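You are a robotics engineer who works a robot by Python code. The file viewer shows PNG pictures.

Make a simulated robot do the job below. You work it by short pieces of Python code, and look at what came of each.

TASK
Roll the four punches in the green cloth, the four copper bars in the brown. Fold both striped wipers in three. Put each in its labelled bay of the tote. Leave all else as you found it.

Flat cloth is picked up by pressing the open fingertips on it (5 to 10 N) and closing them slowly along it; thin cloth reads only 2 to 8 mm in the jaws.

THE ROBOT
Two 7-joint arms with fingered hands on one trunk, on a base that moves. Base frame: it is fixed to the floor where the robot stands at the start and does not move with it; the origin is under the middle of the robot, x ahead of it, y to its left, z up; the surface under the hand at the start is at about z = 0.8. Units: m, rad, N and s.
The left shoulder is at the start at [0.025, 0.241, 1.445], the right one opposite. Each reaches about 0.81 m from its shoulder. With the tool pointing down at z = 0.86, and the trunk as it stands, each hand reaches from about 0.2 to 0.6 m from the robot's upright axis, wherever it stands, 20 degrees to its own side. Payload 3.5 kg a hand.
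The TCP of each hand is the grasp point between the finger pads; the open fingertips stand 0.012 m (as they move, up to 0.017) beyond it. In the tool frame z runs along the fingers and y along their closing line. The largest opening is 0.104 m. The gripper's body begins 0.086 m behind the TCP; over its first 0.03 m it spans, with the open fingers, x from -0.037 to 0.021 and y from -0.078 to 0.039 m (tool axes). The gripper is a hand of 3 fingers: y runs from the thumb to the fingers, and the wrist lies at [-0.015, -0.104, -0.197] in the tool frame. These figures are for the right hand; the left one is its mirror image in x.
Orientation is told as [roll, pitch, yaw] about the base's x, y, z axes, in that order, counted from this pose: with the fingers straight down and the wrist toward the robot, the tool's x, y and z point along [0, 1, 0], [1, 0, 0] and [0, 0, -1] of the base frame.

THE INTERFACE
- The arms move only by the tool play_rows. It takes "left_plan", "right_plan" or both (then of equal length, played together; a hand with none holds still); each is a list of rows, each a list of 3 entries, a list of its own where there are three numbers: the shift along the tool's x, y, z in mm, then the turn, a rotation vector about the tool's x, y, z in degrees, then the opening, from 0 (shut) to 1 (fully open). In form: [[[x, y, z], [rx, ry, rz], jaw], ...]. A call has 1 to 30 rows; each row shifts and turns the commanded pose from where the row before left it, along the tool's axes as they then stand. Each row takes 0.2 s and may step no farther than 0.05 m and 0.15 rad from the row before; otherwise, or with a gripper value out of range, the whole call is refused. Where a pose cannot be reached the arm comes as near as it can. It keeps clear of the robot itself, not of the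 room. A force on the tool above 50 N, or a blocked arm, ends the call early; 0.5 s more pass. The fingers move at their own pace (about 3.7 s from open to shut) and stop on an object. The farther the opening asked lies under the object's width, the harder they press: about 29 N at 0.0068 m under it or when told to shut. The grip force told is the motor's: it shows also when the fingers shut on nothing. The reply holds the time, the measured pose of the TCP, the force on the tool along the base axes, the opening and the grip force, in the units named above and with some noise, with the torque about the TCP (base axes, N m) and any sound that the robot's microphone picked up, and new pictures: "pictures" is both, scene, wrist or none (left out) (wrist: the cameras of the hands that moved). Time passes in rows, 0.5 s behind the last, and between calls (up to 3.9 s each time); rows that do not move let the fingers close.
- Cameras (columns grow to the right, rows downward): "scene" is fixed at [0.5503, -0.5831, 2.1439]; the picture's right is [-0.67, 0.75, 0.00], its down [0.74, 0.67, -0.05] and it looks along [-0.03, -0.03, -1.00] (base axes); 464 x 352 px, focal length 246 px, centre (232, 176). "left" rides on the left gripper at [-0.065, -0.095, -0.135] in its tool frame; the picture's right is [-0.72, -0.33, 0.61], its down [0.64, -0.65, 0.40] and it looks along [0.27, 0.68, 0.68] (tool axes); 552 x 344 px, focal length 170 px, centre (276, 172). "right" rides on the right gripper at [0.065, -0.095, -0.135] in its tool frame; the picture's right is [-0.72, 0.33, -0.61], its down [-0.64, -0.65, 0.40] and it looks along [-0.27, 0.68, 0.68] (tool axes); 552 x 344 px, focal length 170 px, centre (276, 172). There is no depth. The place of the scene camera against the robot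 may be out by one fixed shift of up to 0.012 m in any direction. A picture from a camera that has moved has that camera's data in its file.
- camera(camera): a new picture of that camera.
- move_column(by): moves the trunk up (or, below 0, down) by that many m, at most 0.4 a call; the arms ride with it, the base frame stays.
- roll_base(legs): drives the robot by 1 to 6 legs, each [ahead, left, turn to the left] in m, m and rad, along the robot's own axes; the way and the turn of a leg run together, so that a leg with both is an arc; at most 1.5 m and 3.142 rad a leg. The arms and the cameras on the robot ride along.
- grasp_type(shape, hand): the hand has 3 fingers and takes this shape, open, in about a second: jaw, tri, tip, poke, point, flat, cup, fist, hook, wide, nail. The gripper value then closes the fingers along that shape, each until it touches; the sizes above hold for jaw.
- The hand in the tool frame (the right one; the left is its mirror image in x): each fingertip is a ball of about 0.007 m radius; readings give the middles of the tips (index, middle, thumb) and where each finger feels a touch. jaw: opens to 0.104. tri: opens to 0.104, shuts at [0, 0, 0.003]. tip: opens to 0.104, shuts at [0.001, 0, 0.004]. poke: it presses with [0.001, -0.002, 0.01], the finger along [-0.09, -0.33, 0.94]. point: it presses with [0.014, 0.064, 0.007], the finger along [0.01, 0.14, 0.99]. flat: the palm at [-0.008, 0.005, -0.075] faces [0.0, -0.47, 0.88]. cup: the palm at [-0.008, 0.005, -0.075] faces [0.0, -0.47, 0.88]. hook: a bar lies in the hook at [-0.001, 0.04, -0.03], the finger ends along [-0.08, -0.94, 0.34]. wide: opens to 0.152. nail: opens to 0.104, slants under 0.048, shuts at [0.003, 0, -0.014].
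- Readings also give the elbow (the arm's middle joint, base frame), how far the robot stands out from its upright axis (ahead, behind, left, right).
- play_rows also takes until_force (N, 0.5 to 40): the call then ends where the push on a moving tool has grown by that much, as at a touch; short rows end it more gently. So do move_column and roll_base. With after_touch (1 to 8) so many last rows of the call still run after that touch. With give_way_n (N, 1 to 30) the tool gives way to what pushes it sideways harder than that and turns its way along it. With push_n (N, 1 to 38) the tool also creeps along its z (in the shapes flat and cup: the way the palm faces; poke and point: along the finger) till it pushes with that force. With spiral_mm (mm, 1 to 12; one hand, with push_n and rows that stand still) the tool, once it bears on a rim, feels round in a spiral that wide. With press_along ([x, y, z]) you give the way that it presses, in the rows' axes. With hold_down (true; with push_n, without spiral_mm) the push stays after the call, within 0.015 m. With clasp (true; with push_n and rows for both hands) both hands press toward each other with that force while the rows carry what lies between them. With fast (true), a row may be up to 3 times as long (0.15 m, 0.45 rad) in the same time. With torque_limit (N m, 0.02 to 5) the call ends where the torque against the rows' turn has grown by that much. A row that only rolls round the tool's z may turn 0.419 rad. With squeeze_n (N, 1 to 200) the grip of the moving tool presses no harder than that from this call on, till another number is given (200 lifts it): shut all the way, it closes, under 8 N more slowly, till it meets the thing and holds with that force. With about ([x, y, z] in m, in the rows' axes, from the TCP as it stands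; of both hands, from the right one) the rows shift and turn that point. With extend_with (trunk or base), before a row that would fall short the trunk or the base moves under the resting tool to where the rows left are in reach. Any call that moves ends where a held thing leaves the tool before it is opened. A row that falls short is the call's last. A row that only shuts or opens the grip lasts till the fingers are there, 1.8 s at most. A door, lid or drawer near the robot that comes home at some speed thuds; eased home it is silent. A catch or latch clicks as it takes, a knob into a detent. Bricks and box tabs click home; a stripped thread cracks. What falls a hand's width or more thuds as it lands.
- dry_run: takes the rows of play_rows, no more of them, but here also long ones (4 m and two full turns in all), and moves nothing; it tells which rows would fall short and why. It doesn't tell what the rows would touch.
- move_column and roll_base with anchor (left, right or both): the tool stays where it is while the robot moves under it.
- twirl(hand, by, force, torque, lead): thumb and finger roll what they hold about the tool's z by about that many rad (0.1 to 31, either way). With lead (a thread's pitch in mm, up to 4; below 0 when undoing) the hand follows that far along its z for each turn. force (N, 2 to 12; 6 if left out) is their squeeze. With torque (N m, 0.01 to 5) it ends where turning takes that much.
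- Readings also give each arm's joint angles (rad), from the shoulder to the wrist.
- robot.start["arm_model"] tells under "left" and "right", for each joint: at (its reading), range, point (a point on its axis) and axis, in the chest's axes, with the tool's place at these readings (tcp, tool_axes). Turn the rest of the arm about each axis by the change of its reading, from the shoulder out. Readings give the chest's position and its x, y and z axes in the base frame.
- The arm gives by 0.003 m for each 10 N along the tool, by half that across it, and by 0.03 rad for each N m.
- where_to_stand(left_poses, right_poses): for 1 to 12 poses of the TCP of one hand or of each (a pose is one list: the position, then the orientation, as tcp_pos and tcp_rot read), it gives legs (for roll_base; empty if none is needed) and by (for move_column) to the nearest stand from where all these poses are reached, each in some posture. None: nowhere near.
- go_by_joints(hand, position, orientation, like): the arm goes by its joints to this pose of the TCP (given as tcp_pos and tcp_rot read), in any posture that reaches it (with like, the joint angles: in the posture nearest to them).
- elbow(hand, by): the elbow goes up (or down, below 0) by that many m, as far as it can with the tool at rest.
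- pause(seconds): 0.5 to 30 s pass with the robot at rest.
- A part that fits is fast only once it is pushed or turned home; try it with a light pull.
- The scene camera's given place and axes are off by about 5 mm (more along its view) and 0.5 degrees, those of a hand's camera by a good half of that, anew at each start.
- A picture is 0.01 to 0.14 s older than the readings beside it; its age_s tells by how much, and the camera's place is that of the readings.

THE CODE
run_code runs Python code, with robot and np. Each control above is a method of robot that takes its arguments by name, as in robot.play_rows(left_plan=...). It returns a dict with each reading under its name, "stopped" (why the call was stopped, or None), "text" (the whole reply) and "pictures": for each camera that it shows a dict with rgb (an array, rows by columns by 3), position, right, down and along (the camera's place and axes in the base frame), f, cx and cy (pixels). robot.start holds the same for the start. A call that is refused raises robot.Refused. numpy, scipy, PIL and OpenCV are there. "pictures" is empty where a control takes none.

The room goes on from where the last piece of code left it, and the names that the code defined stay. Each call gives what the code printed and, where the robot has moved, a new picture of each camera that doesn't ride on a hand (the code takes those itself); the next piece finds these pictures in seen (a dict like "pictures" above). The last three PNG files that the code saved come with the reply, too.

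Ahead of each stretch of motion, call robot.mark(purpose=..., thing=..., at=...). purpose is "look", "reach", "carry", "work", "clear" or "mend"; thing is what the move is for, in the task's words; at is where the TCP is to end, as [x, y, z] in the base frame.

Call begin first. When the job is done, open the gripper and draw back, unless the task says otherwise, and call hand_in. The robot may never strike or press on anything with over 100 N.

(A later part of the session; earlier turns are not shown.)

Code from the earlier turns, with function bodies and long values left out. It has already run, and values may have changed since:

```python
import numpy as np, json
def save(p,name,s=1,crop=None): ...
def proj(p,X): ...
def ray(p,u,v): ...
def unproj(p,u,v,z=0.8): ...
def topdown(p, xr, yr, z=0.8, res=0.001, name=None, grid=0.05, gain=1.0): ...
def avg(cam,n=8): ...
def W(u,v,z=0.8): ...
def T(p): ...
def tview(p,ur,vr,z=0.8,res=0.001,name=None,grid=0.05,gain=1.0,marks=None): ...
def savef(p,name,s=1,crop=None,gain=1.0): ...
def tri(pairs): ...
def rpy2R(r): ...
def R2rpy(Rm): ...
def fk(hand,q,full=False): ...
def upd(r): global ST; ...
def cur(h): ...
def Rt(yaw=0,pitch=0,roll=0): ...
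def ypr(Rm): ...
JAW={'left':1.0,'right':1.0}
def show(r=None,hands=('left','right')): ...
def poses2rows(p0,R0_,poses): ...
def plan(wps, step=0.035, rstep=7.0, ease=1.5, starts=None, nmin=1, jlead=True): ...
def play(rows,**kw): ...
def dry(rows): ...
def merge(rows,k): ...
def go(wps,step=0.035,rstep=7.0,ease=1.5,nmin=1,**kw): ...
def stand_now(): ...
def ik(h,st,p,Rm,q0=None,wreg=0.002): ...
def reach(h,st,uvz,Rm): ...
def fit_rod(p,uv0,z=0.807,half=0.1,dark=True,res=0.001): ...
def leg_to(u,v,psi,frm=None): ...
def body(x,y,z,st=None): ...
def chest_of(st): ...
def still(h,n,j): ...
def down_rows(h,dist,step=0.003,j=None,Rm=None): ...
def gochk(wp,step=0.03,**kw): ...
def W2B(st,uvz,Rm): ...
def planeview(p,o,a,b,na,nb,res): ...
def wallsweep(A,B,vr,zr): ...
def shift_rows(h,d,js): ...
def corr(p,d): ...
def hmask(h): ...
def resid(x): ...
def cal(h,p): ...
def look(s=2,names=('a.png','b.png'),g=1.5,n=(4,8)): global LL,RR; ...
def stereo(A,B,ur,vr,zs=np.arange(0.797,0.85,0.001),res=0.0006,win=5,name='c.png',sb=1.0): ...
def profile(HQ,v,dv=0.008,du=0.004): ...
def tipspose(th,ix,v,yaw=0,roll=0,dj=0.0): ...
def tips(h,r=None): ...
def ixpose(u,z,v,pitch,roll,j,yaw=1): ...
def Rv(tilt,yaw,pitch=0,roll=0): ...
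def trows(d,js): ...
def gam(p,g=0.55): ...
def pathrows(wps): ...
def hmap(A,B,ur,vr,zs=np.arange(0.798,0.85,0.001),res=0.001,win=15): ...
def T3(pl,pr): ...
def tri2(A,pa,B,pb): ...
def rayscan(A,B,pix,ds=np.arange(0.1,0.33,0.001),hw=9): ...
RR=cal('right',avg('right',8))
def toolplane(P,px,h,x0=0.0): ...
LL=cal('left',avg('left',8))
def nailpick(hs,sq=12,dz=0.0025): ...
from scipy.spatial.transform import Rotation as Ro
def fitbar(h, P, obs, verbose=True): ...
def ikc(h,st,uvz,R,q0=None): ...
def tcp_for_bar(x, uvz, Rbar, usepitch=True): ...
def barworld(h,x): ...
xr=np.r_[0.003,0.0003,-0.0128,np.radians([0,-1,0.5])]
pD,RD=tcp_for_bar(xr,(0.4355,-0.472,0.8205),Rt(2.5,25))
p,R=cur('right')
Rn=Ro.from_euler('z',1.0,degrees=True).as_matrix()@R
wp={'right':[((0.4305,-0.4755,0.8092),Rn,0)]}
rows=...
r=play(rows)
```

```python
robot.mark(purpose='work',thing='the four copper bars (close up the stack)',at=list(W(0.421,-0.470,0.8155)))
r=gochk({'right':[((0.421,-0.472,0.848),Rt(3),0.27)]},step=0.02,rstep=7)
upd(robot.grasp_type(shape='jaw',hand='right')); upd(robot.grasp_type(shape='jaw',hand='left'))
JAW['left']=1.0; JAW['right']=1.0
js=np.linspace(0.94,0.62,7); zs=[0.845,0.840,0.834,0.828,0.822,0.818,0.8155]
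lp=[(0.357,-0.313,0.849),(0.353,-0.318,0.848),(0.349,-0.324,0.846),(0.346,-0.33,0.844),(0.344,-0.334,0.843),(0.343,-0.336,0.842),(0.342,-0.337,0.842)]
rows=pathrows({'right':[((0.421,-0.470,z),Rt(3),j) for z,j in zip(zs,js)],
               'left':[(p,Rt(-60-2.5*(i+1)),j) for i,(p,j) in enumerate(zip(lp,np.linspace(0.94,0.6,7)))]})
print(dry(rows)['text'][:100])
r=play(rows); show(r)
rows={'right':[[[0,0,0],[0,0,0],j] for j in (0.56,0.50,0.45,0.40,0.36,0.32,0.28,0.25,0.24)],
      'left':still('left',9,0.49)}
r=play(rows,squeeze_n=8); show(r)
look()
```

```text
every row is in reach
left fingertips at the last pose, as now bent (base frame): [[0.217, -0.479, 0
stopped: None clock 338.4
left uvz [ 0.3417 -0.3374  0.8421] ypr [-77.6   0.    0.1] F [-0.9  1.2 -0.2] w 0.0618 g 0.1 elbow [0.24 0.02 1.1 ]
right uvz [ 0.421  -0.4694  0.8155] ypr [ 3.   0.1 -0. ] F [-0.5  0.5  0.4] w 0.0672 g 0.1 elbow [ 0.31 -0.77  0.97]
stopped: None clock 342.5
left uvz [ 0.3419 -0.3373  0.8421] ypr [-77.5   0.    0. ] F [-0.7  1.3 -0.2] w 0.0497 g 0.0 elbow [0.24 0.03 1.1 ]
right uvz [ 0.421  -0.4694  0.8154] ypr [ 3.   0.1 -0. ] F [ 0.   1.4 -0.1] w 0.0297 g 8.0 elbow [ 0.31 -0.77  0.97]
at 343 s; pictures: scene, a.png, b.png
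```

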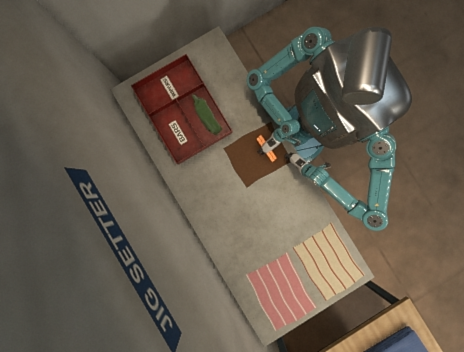

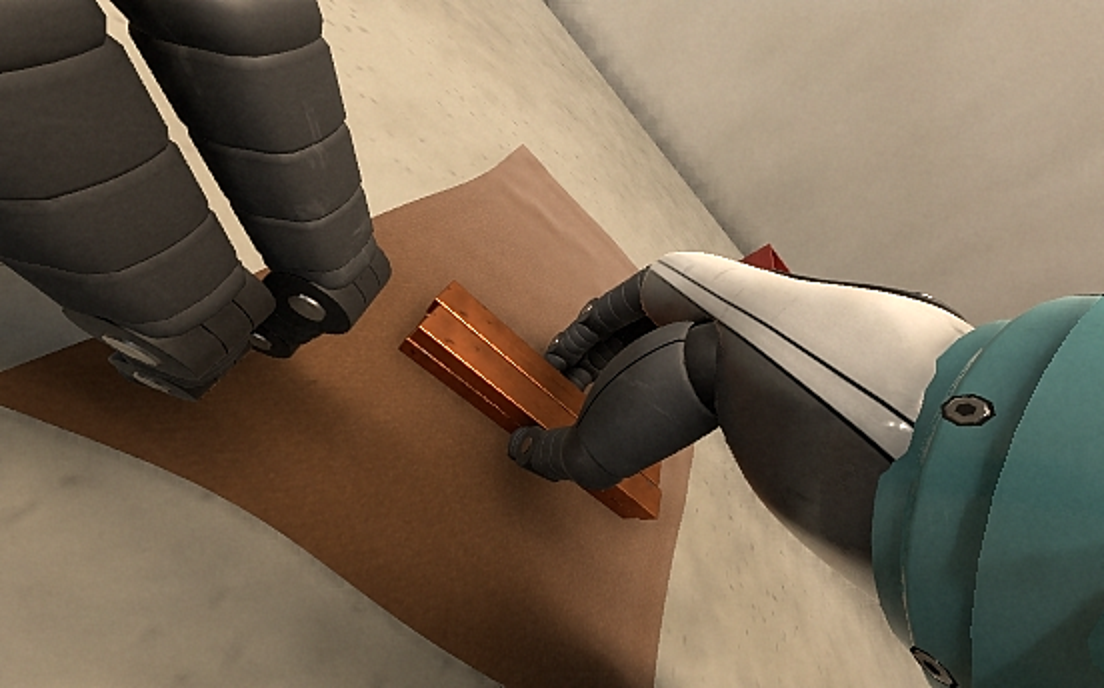

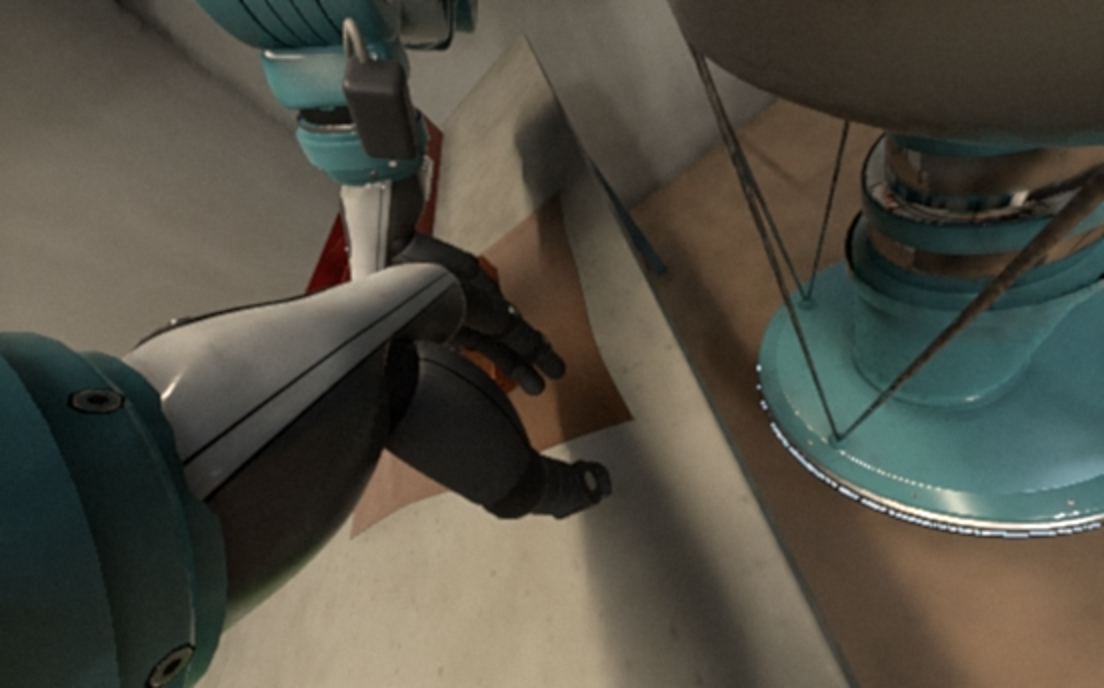

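```python
robot.mark(purpose='reach',thing='brown cloth, near edge',at=list(W(0.337,-0.546,0.812)))
rows=pathrows({'right':[((0.421,-0.470,0.8155),None,0.34),((0.421,-0.470,0.816),None,0.40),((0.421,-0.470,0.820),None,0.45),((0.421,-0.471,0.832),None,0.48)]})
rows['left']=still('left',4,0.48)
p0={'right':(np.array(W(0.421,-0.471,0.832)),cur('right')[1]),'left':cur('left')}
r=play(rows)
wp={'right':[((0.405,-0.50,0.848),Rt(22),0.48),((0.345,-0.545,0.838),Rt(76),0.48),((0.3355,-0.546,0.821),Rt(84),0.48)],
    'left':[((0.342,-0.342,0.841),Rt(-79),0.48),((0.340,-0.375,0.833),Rt(-83),0.48),((0.3395,-0.384,0.821),Rt(-84),0.48)]}
r=gochk(wp,step=0.02,rstep=7.5); show(r)
look()
```

```text
stopped: None clock 347.4
left uvz [ 0.3396 -0.3843  0.821 ] ypr [-83.8   0.    0. ] F [-0.9  0.1 -0.3] w 0.0497 g 0.0 elbow [ 0.27 -0.01  1.06]
right uvz [ 0.3355 -0.5448  0.8215] ypr [83.8 -0.2  0. ] F [-0.2  0.2  0.3] w 0.0513 g 0.0 elbow [ 0.3  -0.92  1.08]
at 347 s; pictures: scene, a.png, b.png
```

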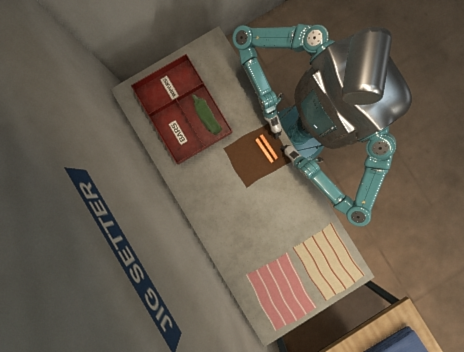

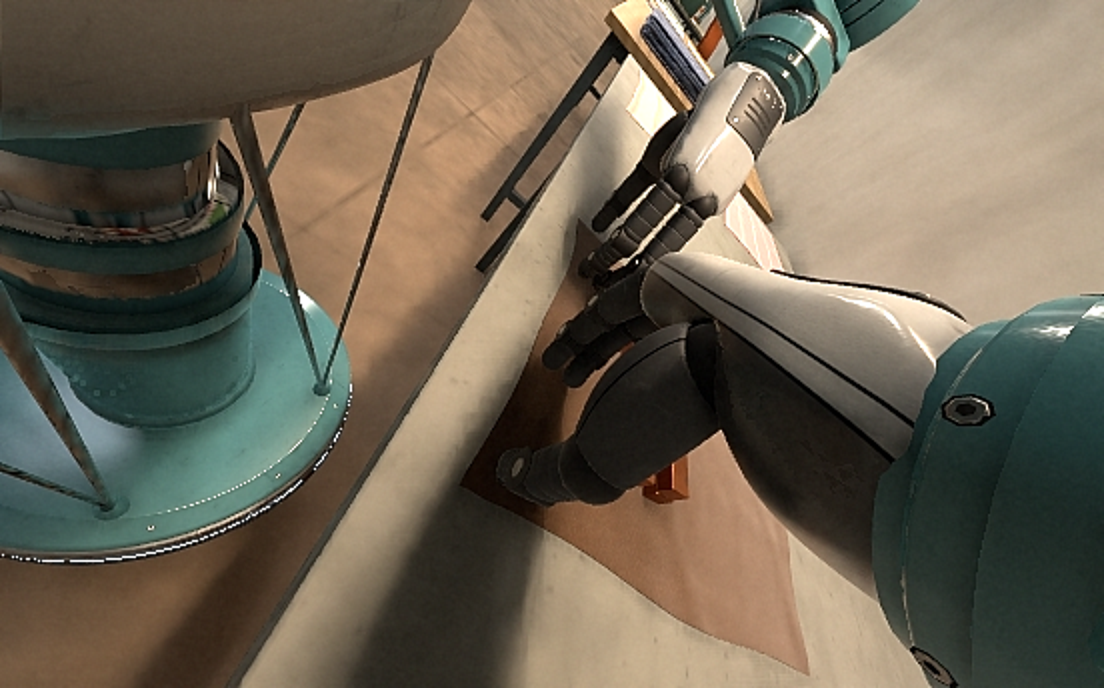

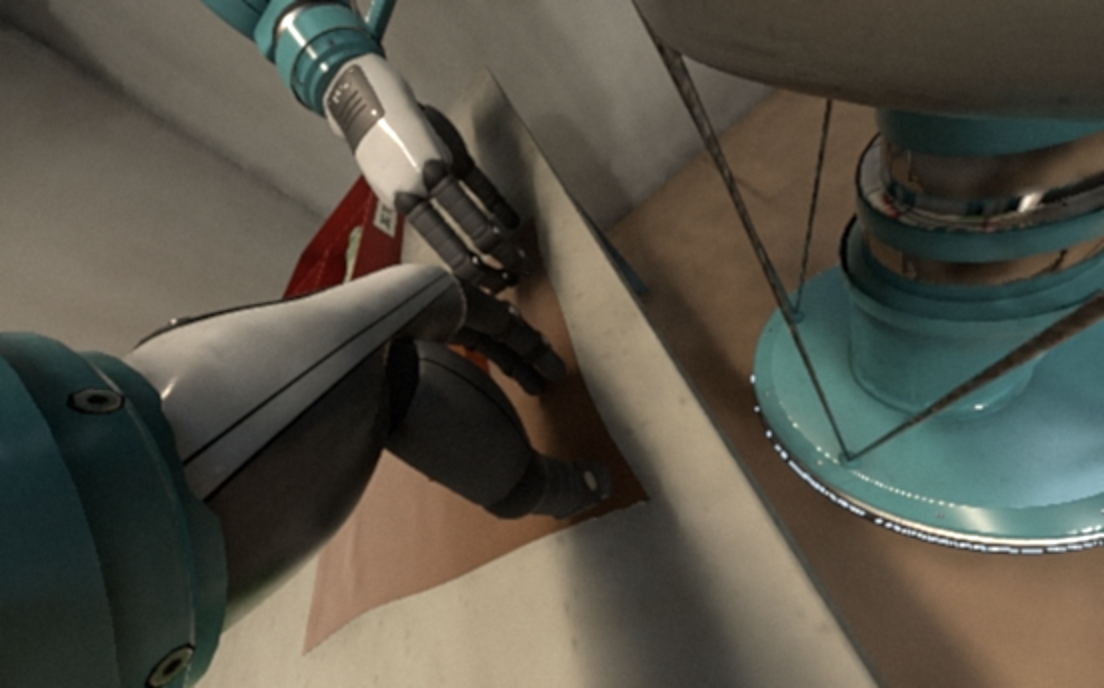

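```python
S=avg('scene',8)
tview(S,(0.28,0.66),(-0.66,-0.28),z=0.82,res=0.0005,name='a.png')
savef(RR,'b.png',s=10,crop=(290,190,380,280),gain=1.5)
print(tips('left'),tips('right'))
tview(RR,(0.30,0.50),(-0.64,-0.30),z=0.802,res=0.0004,name='c.png',gain=1.3,grid=0.02)
```

```text
left index [ 0.3369 -0.4171  0.8168] thumb [ 0.3356 -0.3515  0.818 ] touch []
right index [ 0.3337 -0.511   0.8175] thumb [ 0.3317 -0.5775  0.8184] touch []
None None
at 347 s; pictures: a.png, b.png, c.png
```

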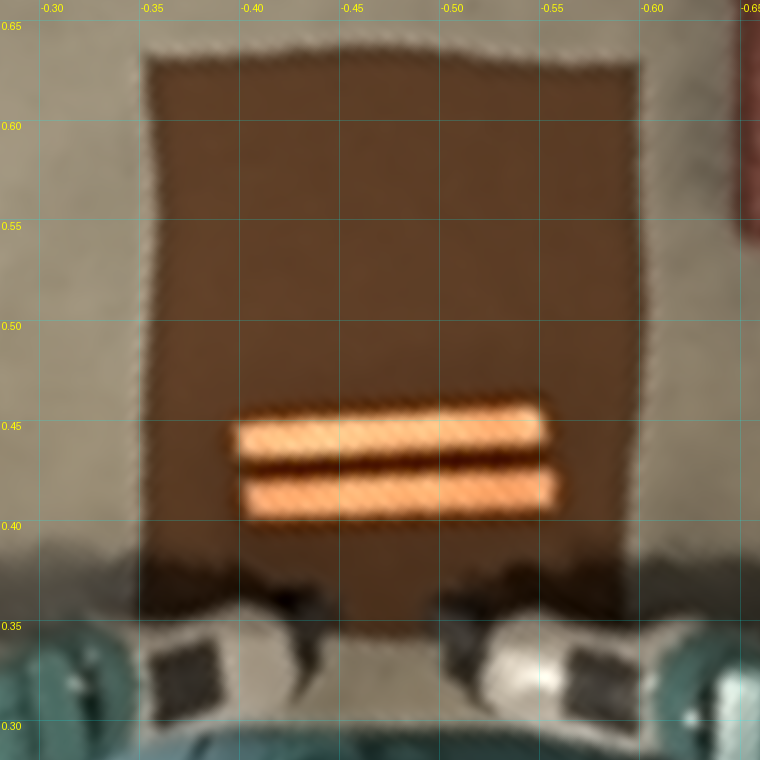

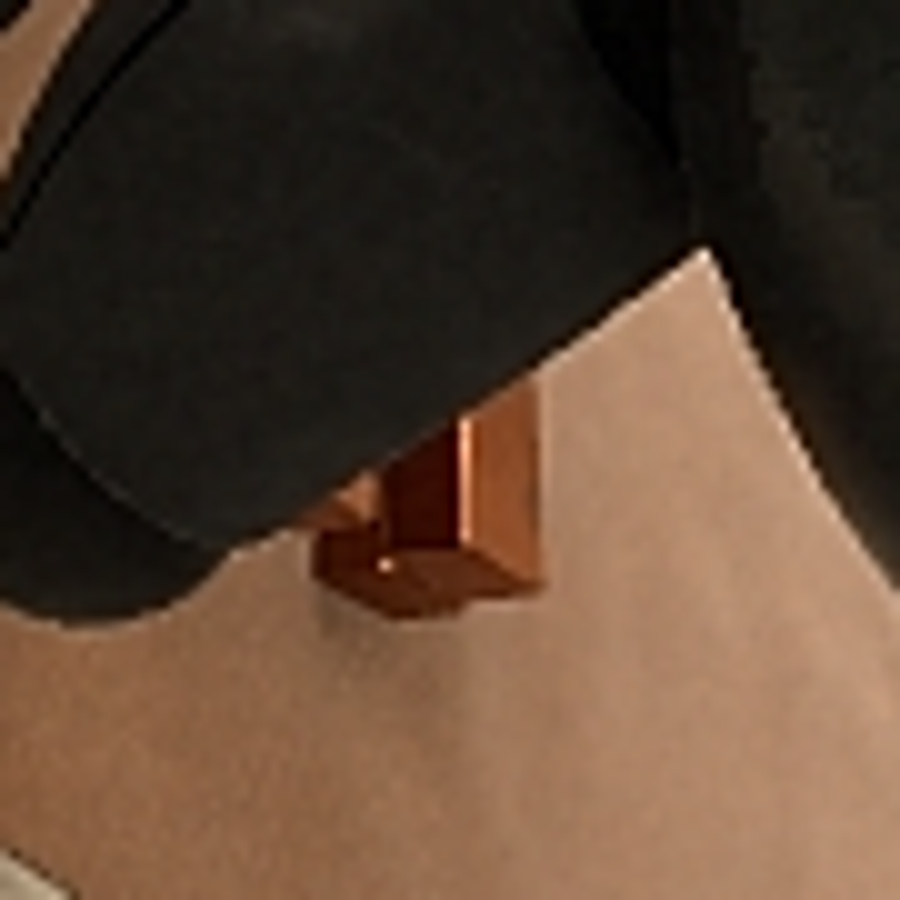

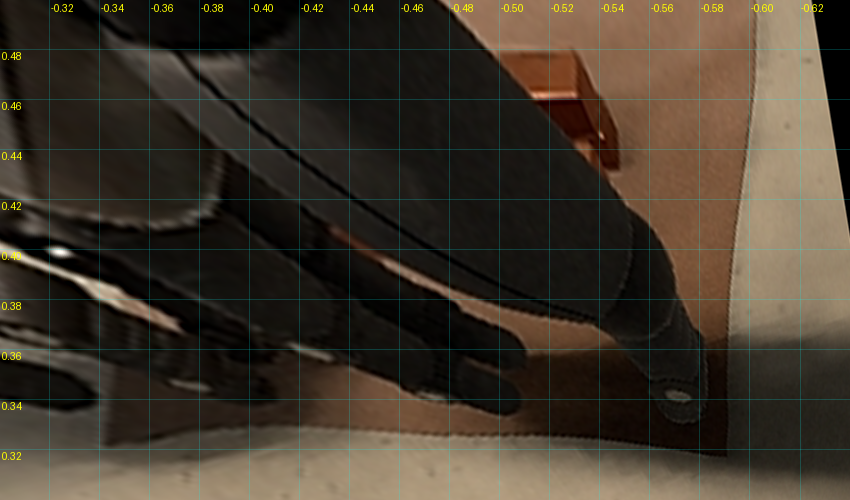

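```python
def clothpinch(hs,j0=0.48,shift=8.0,sq=19,down=(3.5,3.5)):
    rows={h:[[[0,0,d],[0,0,0],j0] for d in down]+still(h,3,j0) for h in hs}
    r=play(rows,push_n=9); show(r,hs)
    js=np.linspace(j0,0.22,8)[1:]
    rows={h:[[[0,shift/7,0],[0,0,0],float(j)] for j in js]+[[[0,0,0],[0,0,0],j] for j in (0.16,0.10,0.05,0,0,0)] for h in hs}
    r=play(rows,push_n=8.5,squeeze_n=sq); show(r,hs)
    return r
r=clothpinch(('left','right'))
look()
```

```text
stopped: None clock 348.7
left uvz [ 0.3396 -0.3847  0.8121] ypr [-84.2  -0.3   0.1] F [-0.5  2.7  9.9] w 0.0505 g 0.1 elbow [ 0.27 -0.01  1.06]
right uvz [ 0.3356 -0.544   0.8126] ypr [83.7 -0.1 -0.1] F [ 0.1 -0.1 11.1] w 0.0505 g 0.0 elbow [ 0.3  -0.92  1.08]
stopped: None clock 352.3
left uvz [ 0.3402 -0.3924  0.8113] ypr [-84.3  -0.5  -0.1] F [-1.   0.8  8.3] w 0.0108 g 19.4 elbow [ 0.28 -0.02  1.06]
right uvz [ 0.3361 -0.5361  0.8113] ypr [83.8 -0.6 -0.1] F [1.1 2.1 8.9] w 0.0065 g 19.0 elbow [ 0.3  -0.91  1.07]
at 353 s; pictures: scene, a.png, b.png
```

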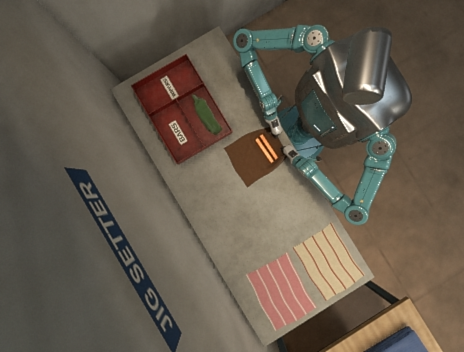

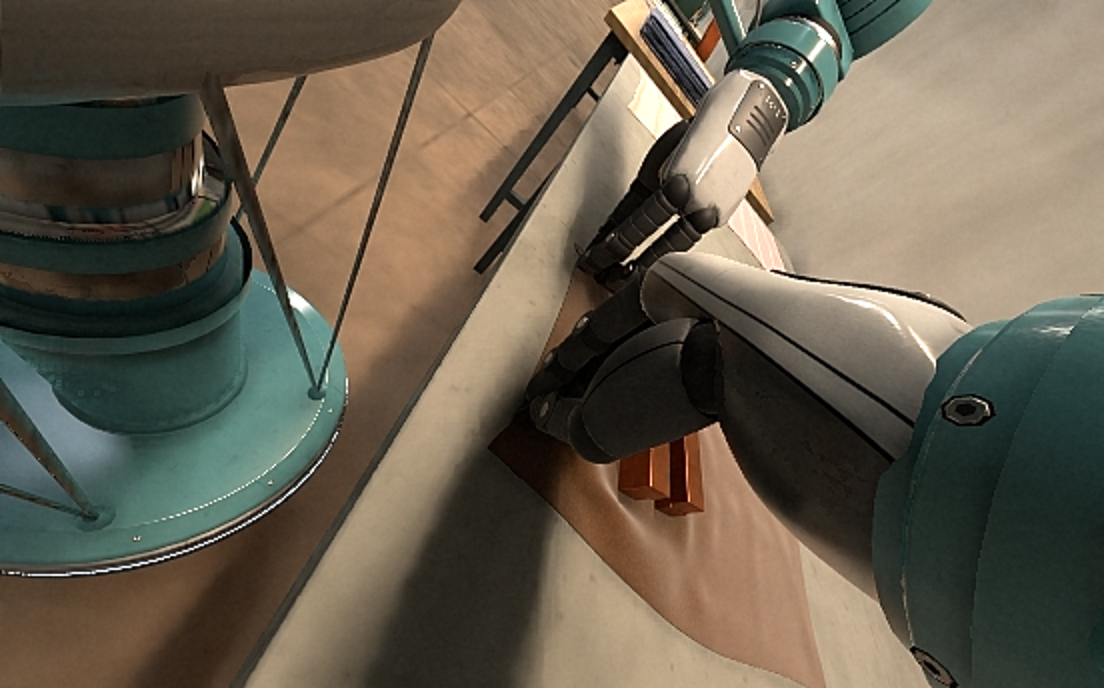

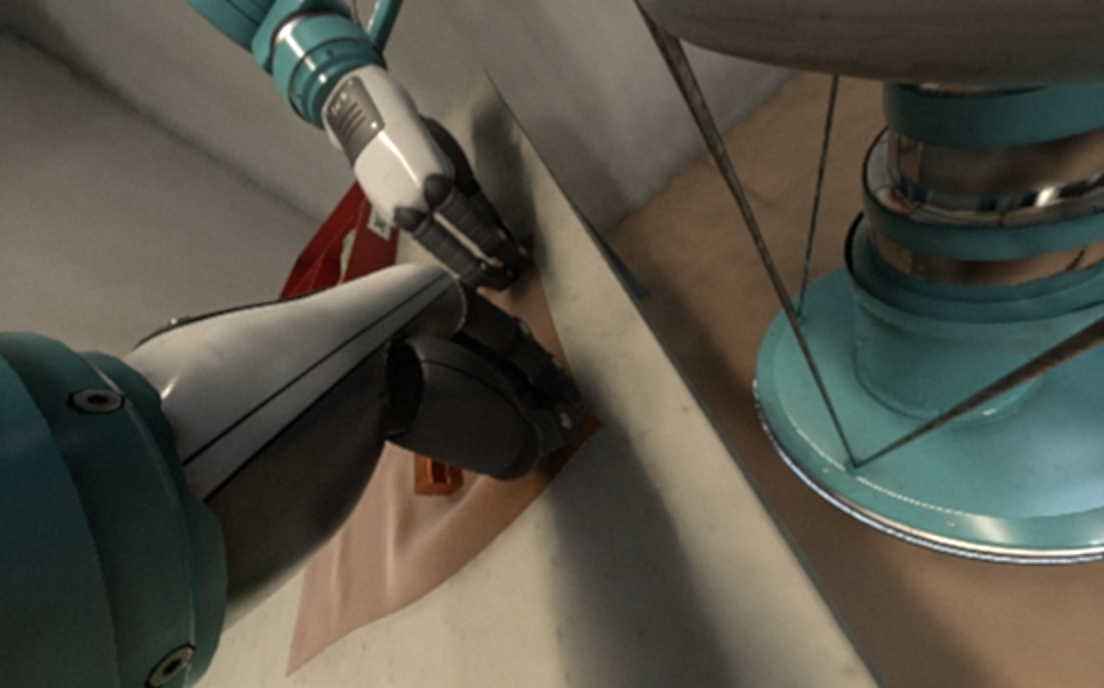

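```python
robot.mark(purpose='work',thing='brown cloth: fold the near flap over the bars',at=list(W(0.44,-0.537,0.843)))
wp={'left':[((0.347,-0.392,0.832),Rv(3,-84),0),((0.364,-0.392,0.850),Rv(12,-84),0),((0.390,-0.392,0.859),Rv(24,-84),0)],
    'right':[((0.344,-0.5365,0.834),Rv(3,84),0),((0.365,-0.5365,0.856),Rv(12,84),0),((0.396,-0.5365,0.866),Rv(24,84),0)]}
r=gochk(wp,step=0.009,rstep=4); show(r)
look()
S=avg('scene',6); tview(S,(0.28,0.66),(-0.66,-0.28),z=0.82,res=0.0006,name='c.png')
```

```text
stopped: None clock 355.8
left uvz [ 0.3899 -0.3916  0.8552] ypr [-84.3   2.6 -23.9] F [-1.6  1.3 -1.6] w 0.0078 g 18.7 elbow [ 0.32 -0.05  1.07]
right uvz [ 0.3959 -0.5371  0.8618] ypr [84.6  2.9 23.9] F [-1.   1.8 -1.1] w 0.0038 g 18.8 elbow [ 0.35 -0.88  1.1 ]
at 356 s; pictures: scene, a.png, b.png, c.png
```

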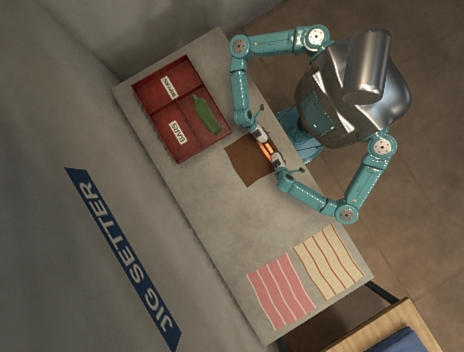

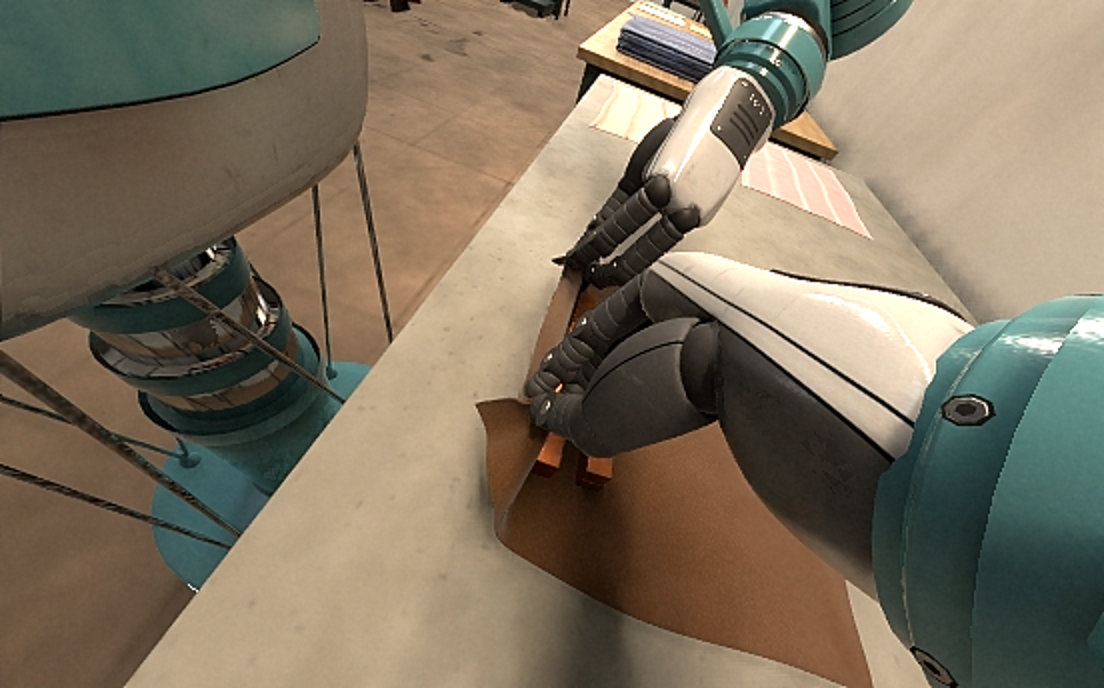

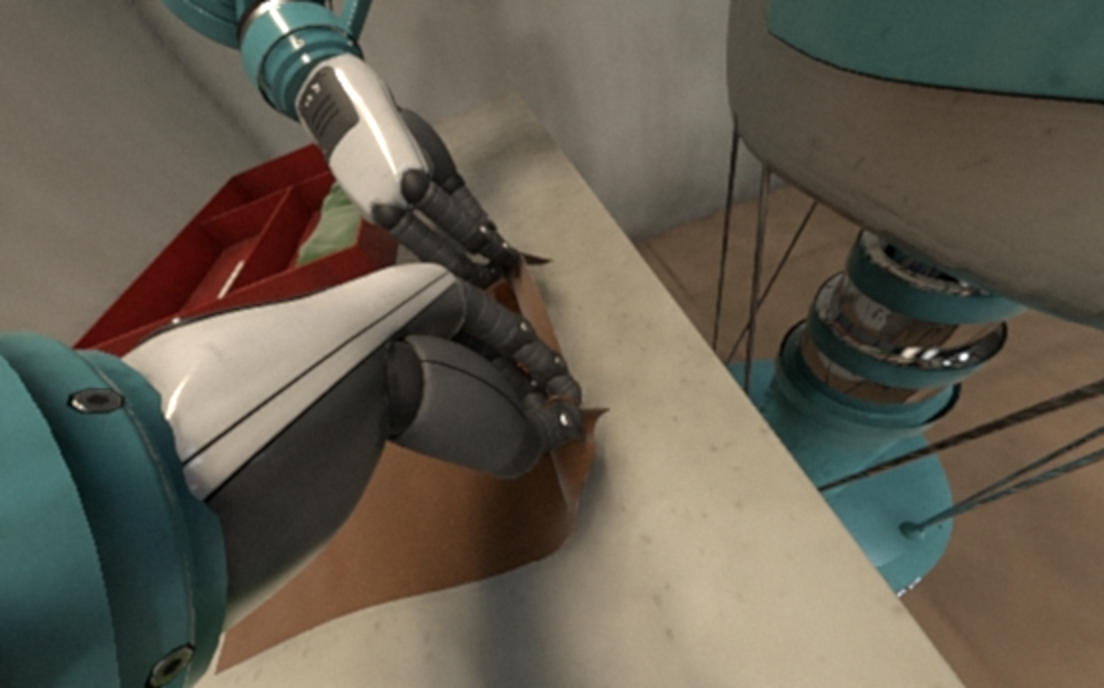

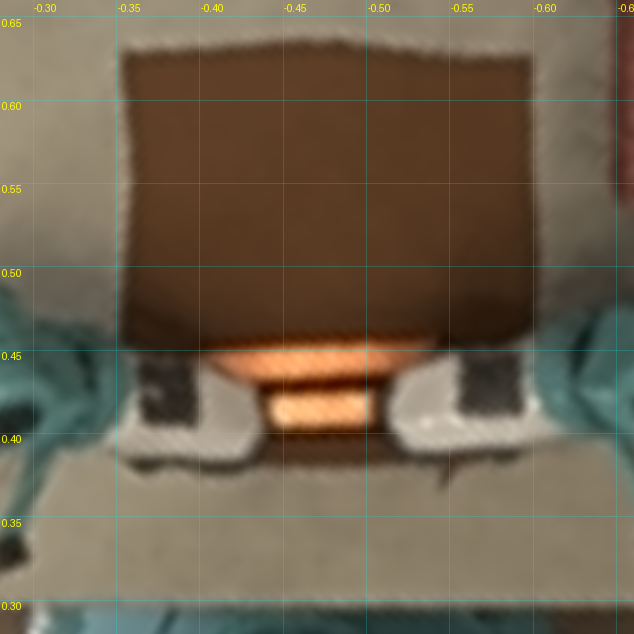

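```python
wp={'left':[((0.413,-0.391,0.852),Rv(37,-84),0),((0.432,-0.390,0.8435),Rv(50,-84),0)],
    'right':[((0.422,-0.538,0.856),Rv(37,84),0),((0.442,-0.539,0.8435),Rv(50,84),0)]}
r=gochk(wp,step=0.007,rstep=4,until_force=4); show(r)
look()
```

```text
stopped: None clock 358.7
left uvz [ 0.4323 -0.3896  0.8432] ypr [-86.1   5.  -49.8] F [-3.8 -0.5 -1.1] w 0.0078 g 18.9 elbow [ 0.36 -0.14  1.05]
right uvz [ 0.4421 -0.5382  0.8435] ypr [86.1  4.5 49.8] F [-1.4  3.2 -0.2] w 0.0041 g 8.3 elbow [ 0.37 -0.79  1.06]
at 359 s; pictures: scene, a.png, b.png
```

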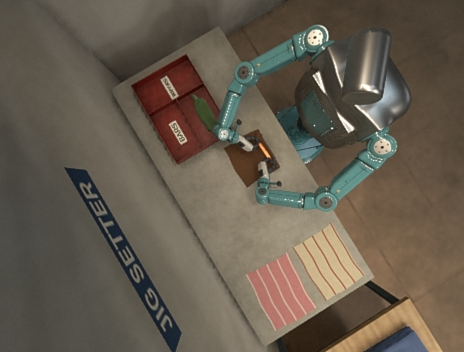

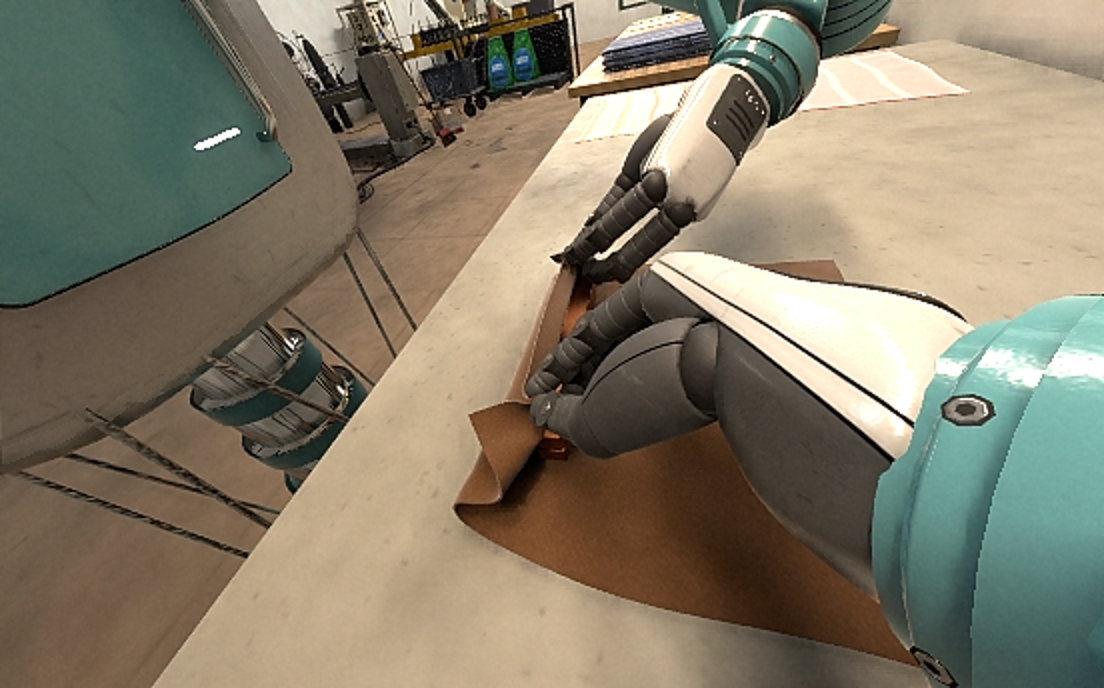

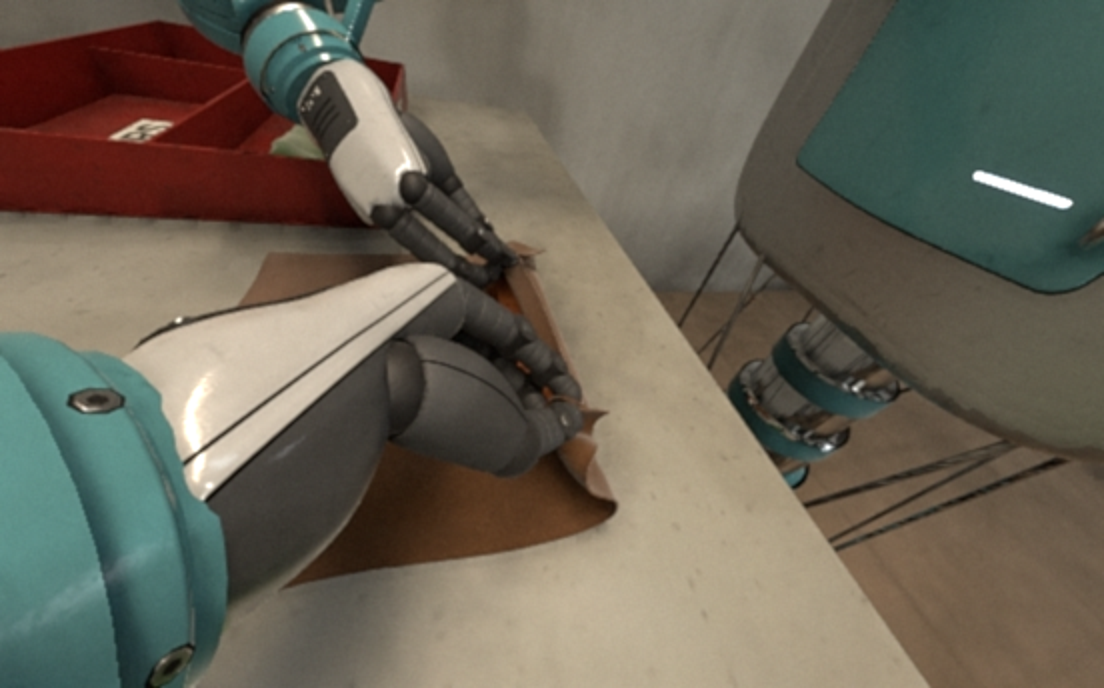

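```python
S=avg('scene',8); tview(S,(0.33,0.56),(-0.64,-0.30),z=0.825,res=0.0004,name='c.png')
savef(RR,'a.png',s=8,crop=(215,115,340,275),gain=1.3)
savef(LL,'b.png',s=8,crop=(215,105,330,275),gain=1.3)
tips('left');tips('right')
```

```text
left index [ 0.4262 -0.4008  0.8449] thumb [ 0.4315 -0.3879  0.8453] touch []
right index [ 0.4361 -0.5288  0.8452] thumb [ 0.442  -0.5396  0.8435] touch []
at 359 s; pictures: c.png, a.png, b.png
```

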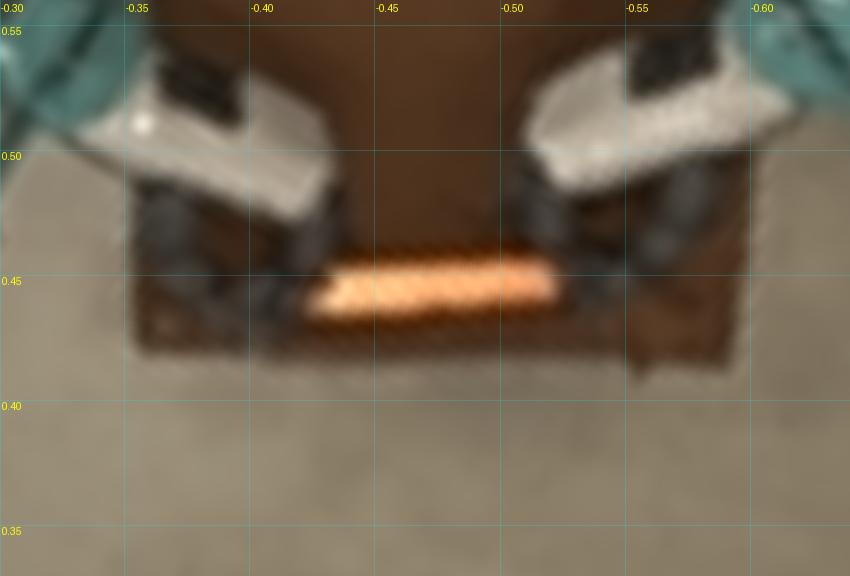

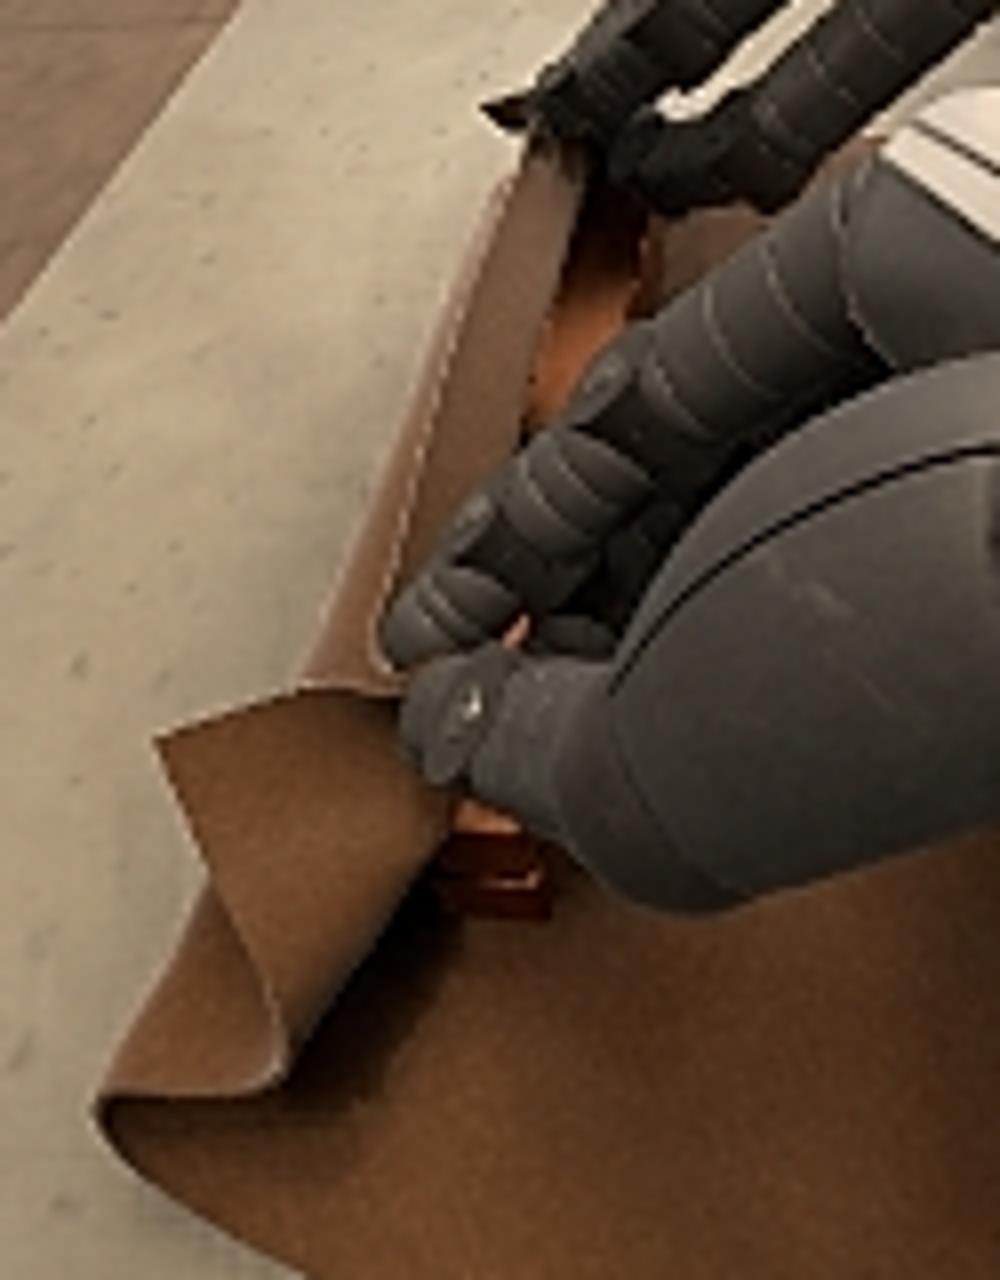

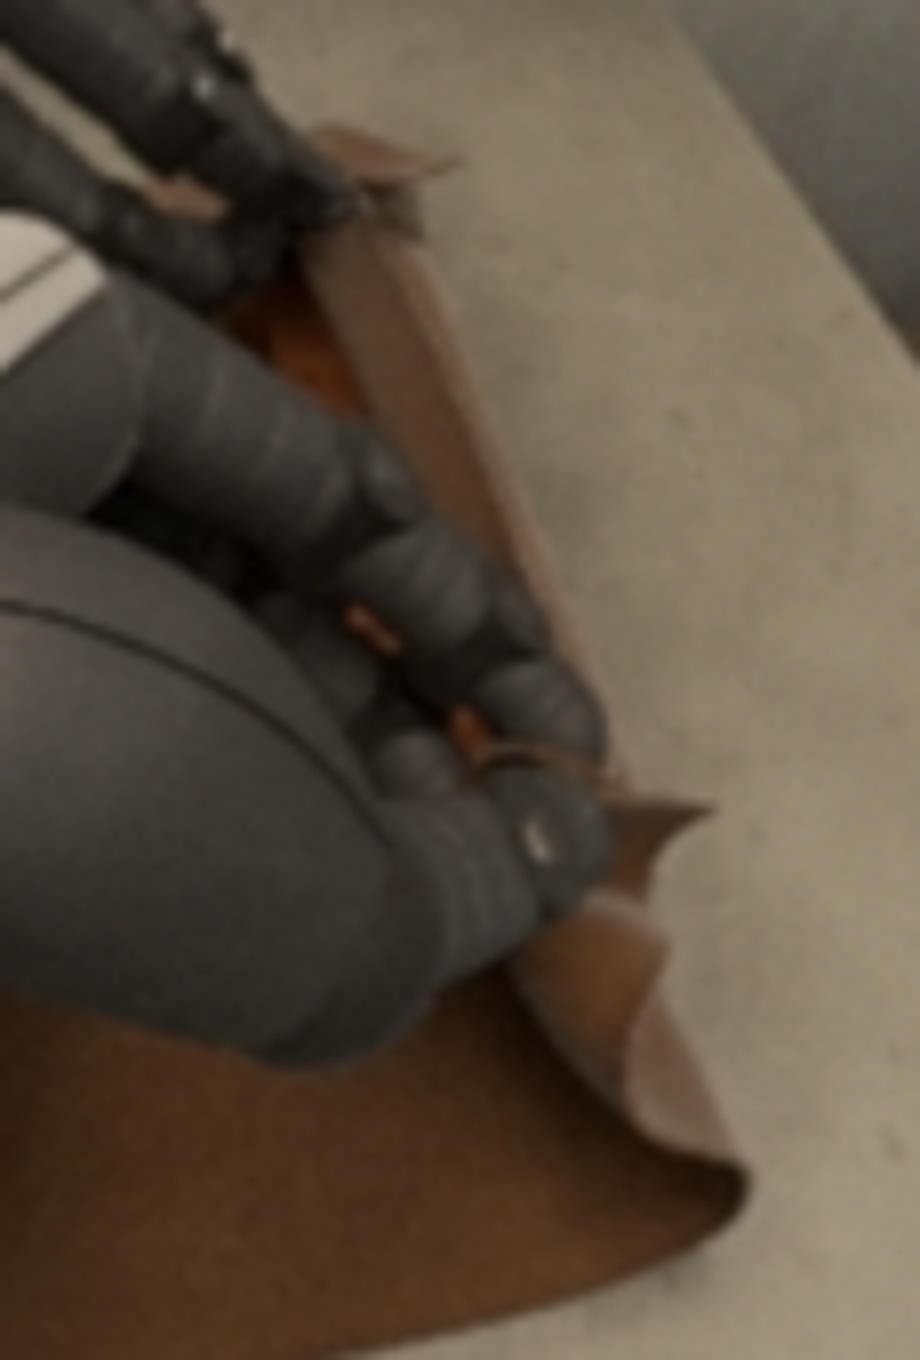

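```python
robot.mark(purpose='clear',thing='brown cloth flap',at=list(W(0.485,-0.545,0.85)))
seq=[(0.001,0,0.0,0.09,51),(0.003,0.001,-0.0005,0.14,52),(0.007,0.002,-0.001,0.19,52),(0.013,0.003,-0.001,0.24,51),(0.021,0.004,-0.001,0.29,48),(0.030,0.005,0.0,0.33,44),(0.040,0.006,0.003,0.37,38),(0.050,0.006,0.007,0.41,31)]
rows=pathrows({'left':[((0.432+a,-0.390+b,0.8435+c),Rv(t,-84),j) for a,b,c,j,t in seq],
               'right':[((0.442+a,-0.539-b,0.8435+c),Rv(t,84),j) for a,b,c,j,t in seq]})
t=dry(rows)['text']; print(t[:300])
assert t.startswith('every')
r=play(rows); show(r)
look()
S=avg('scene',8); tview(S,(0.33,0.66),(-0.64,-0.30),z=0.82,res=0.0005,name='c.png')
```

```text
every row is in reach
left fingertips at the last pose, as now bent (base frame): [[0.338, -0.518, 0.851], [0.355, -0.518, 0.843], [0.347, -0.506, 0.852]]
right fingertips at the last pose, as now bent (base frame): [[0.307, -0.655, 0.849], [0.32, -0.661, 0.841], [0.31, -0.668, 0.849]]
stopped: None clock 360.9
left uvz [ 0.4822 -0.3838  0.8503] ypr [-85.    2.9 -30.8] F [-1.8  1.4 -1.2] w 0.0405 g 0.2 elbow [ 0.37 -0.12  1.08]
right uvz [ 0.4923 -0.5453  0.8501] ypr [85.   3.1 31.1] F [-1.   2.7  0.4] w 0.041 g 0.1 elbow [ 0.38 -0.81  1.09]
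at 361 s; pictures: scene, a.png, b.png, c.png
```

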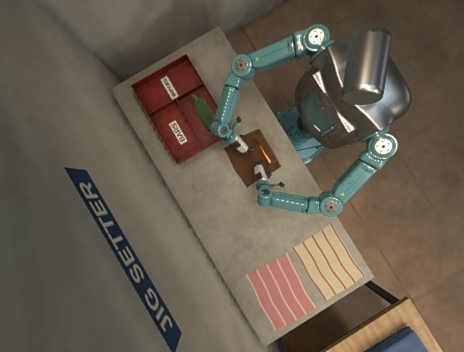

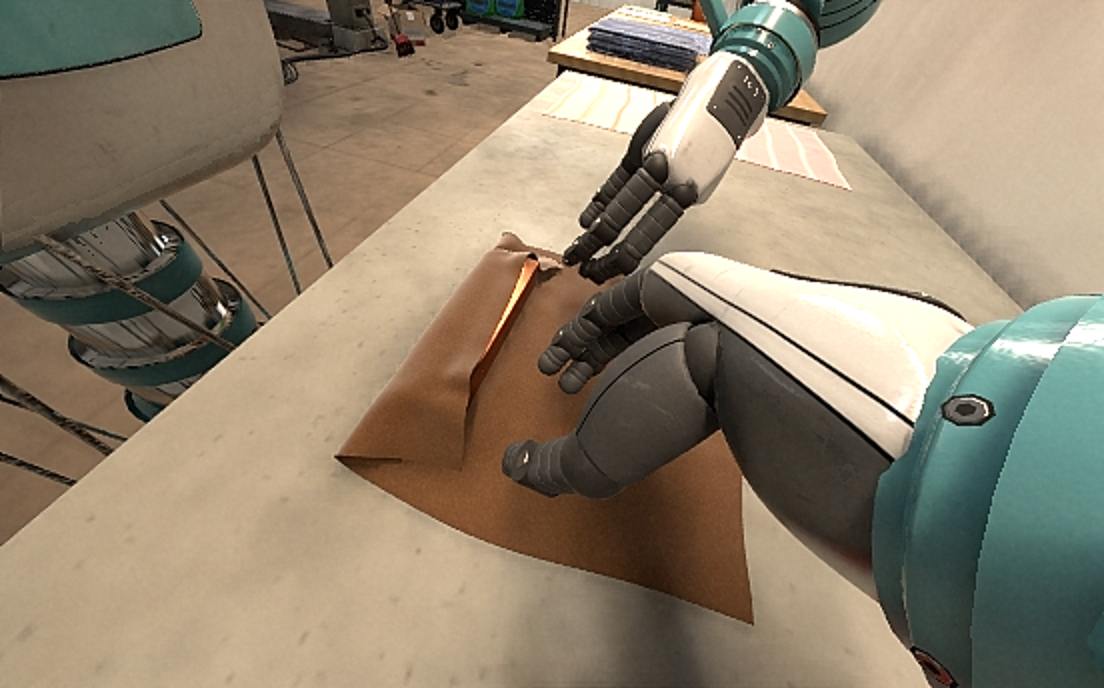

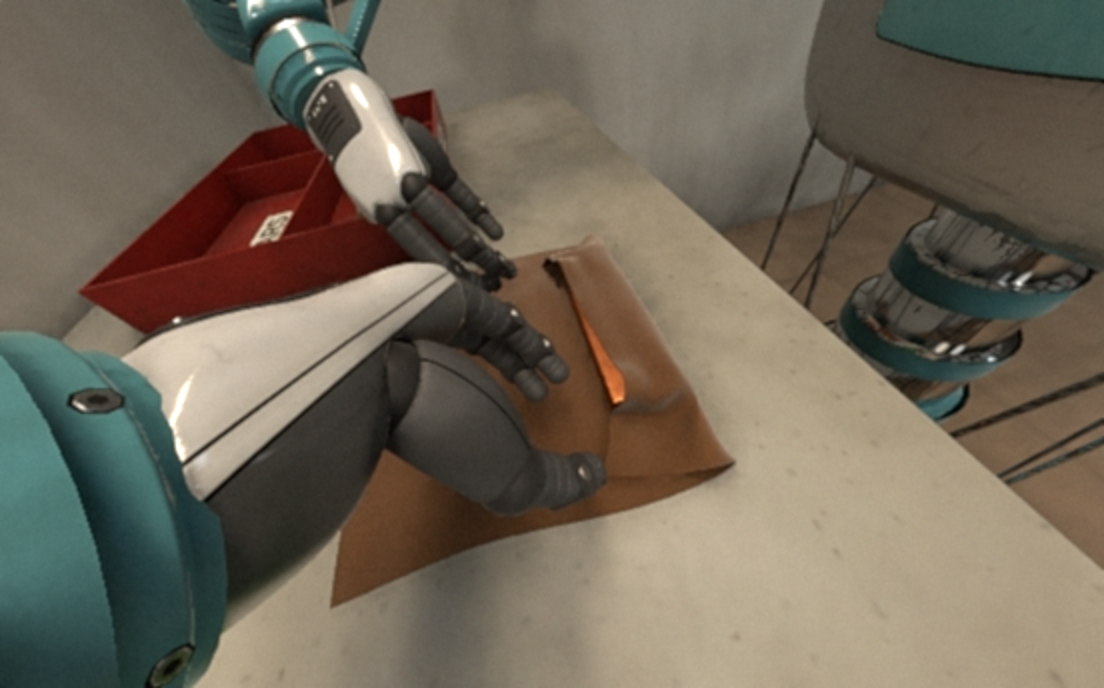

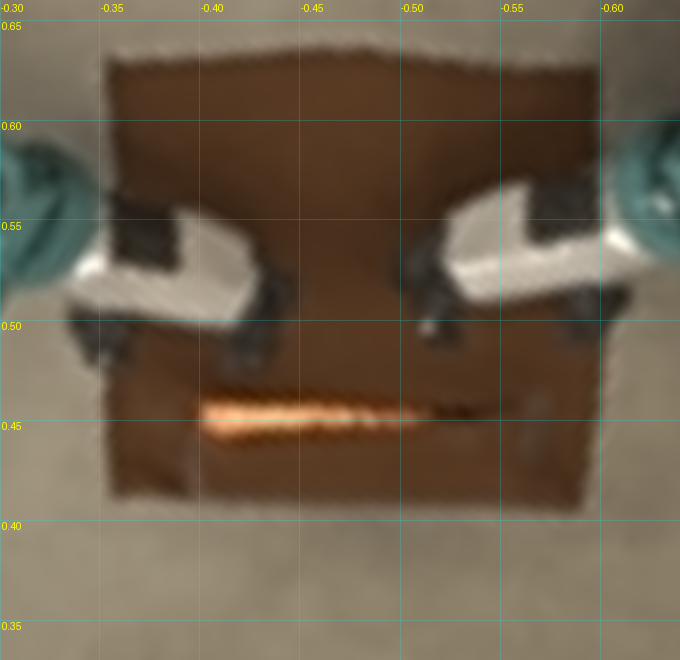

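```python
robot.mark(purpose='reach',thing='brown cloth, far edge',at=list(W(0.604,-0.555,0.812)))
wp={'left':[((0.56,-0.389,0.848),Rv(8,-84),0.48),((0.602,-0.391,0.833),Rt(-84),0.48),((0.608,-0.391,0.821),Rt(-84),0.48)],
    'right':[((0.56,-0.552,0.848),Rv(8,84),0.48),((0.598,-0.5545,0.833),Rt(84),0.48),((0.604,-0.5545,0.821),Rt(84),0.48)]}
r=gochk(wp,step=0.018,rstep=6); show(r)
look()
tview(RR,(0.55,0.66),(-0.64,-0.32),z=0.802,res=0.0003,name='c.png',gain=1.3,grid=0.02)
tips('left');tips('right')
```

```text
stopped: None clock 363.3
left uvz [ 0.6083 -0.3907  0.8212] ypr [-83.9  -0.1  -0. ] F [-0.9  1.2  0.3] w 0.0483 g 0.1 elbow [ 0.38 -0.14  1.07]
right uvz [ 0.6034 -0.5542  0.8207] ypr [83.8  0.   0. ] F [-0.5  1.   0.1] w 0.0491 g 0.1 elbow [ 0.38 -0.81  1.09]
left index [ 0.6065 -0.4231  0.8176] thumb [ 0.6048 -0.3578  0.8176] touch []
right index [ 0.6014 -0.5214  0.8167] thumb [ 0.6    -0.5863  0.8167] touch []
at 363 s; pictures: scene, a.png, b.png, c.png
```

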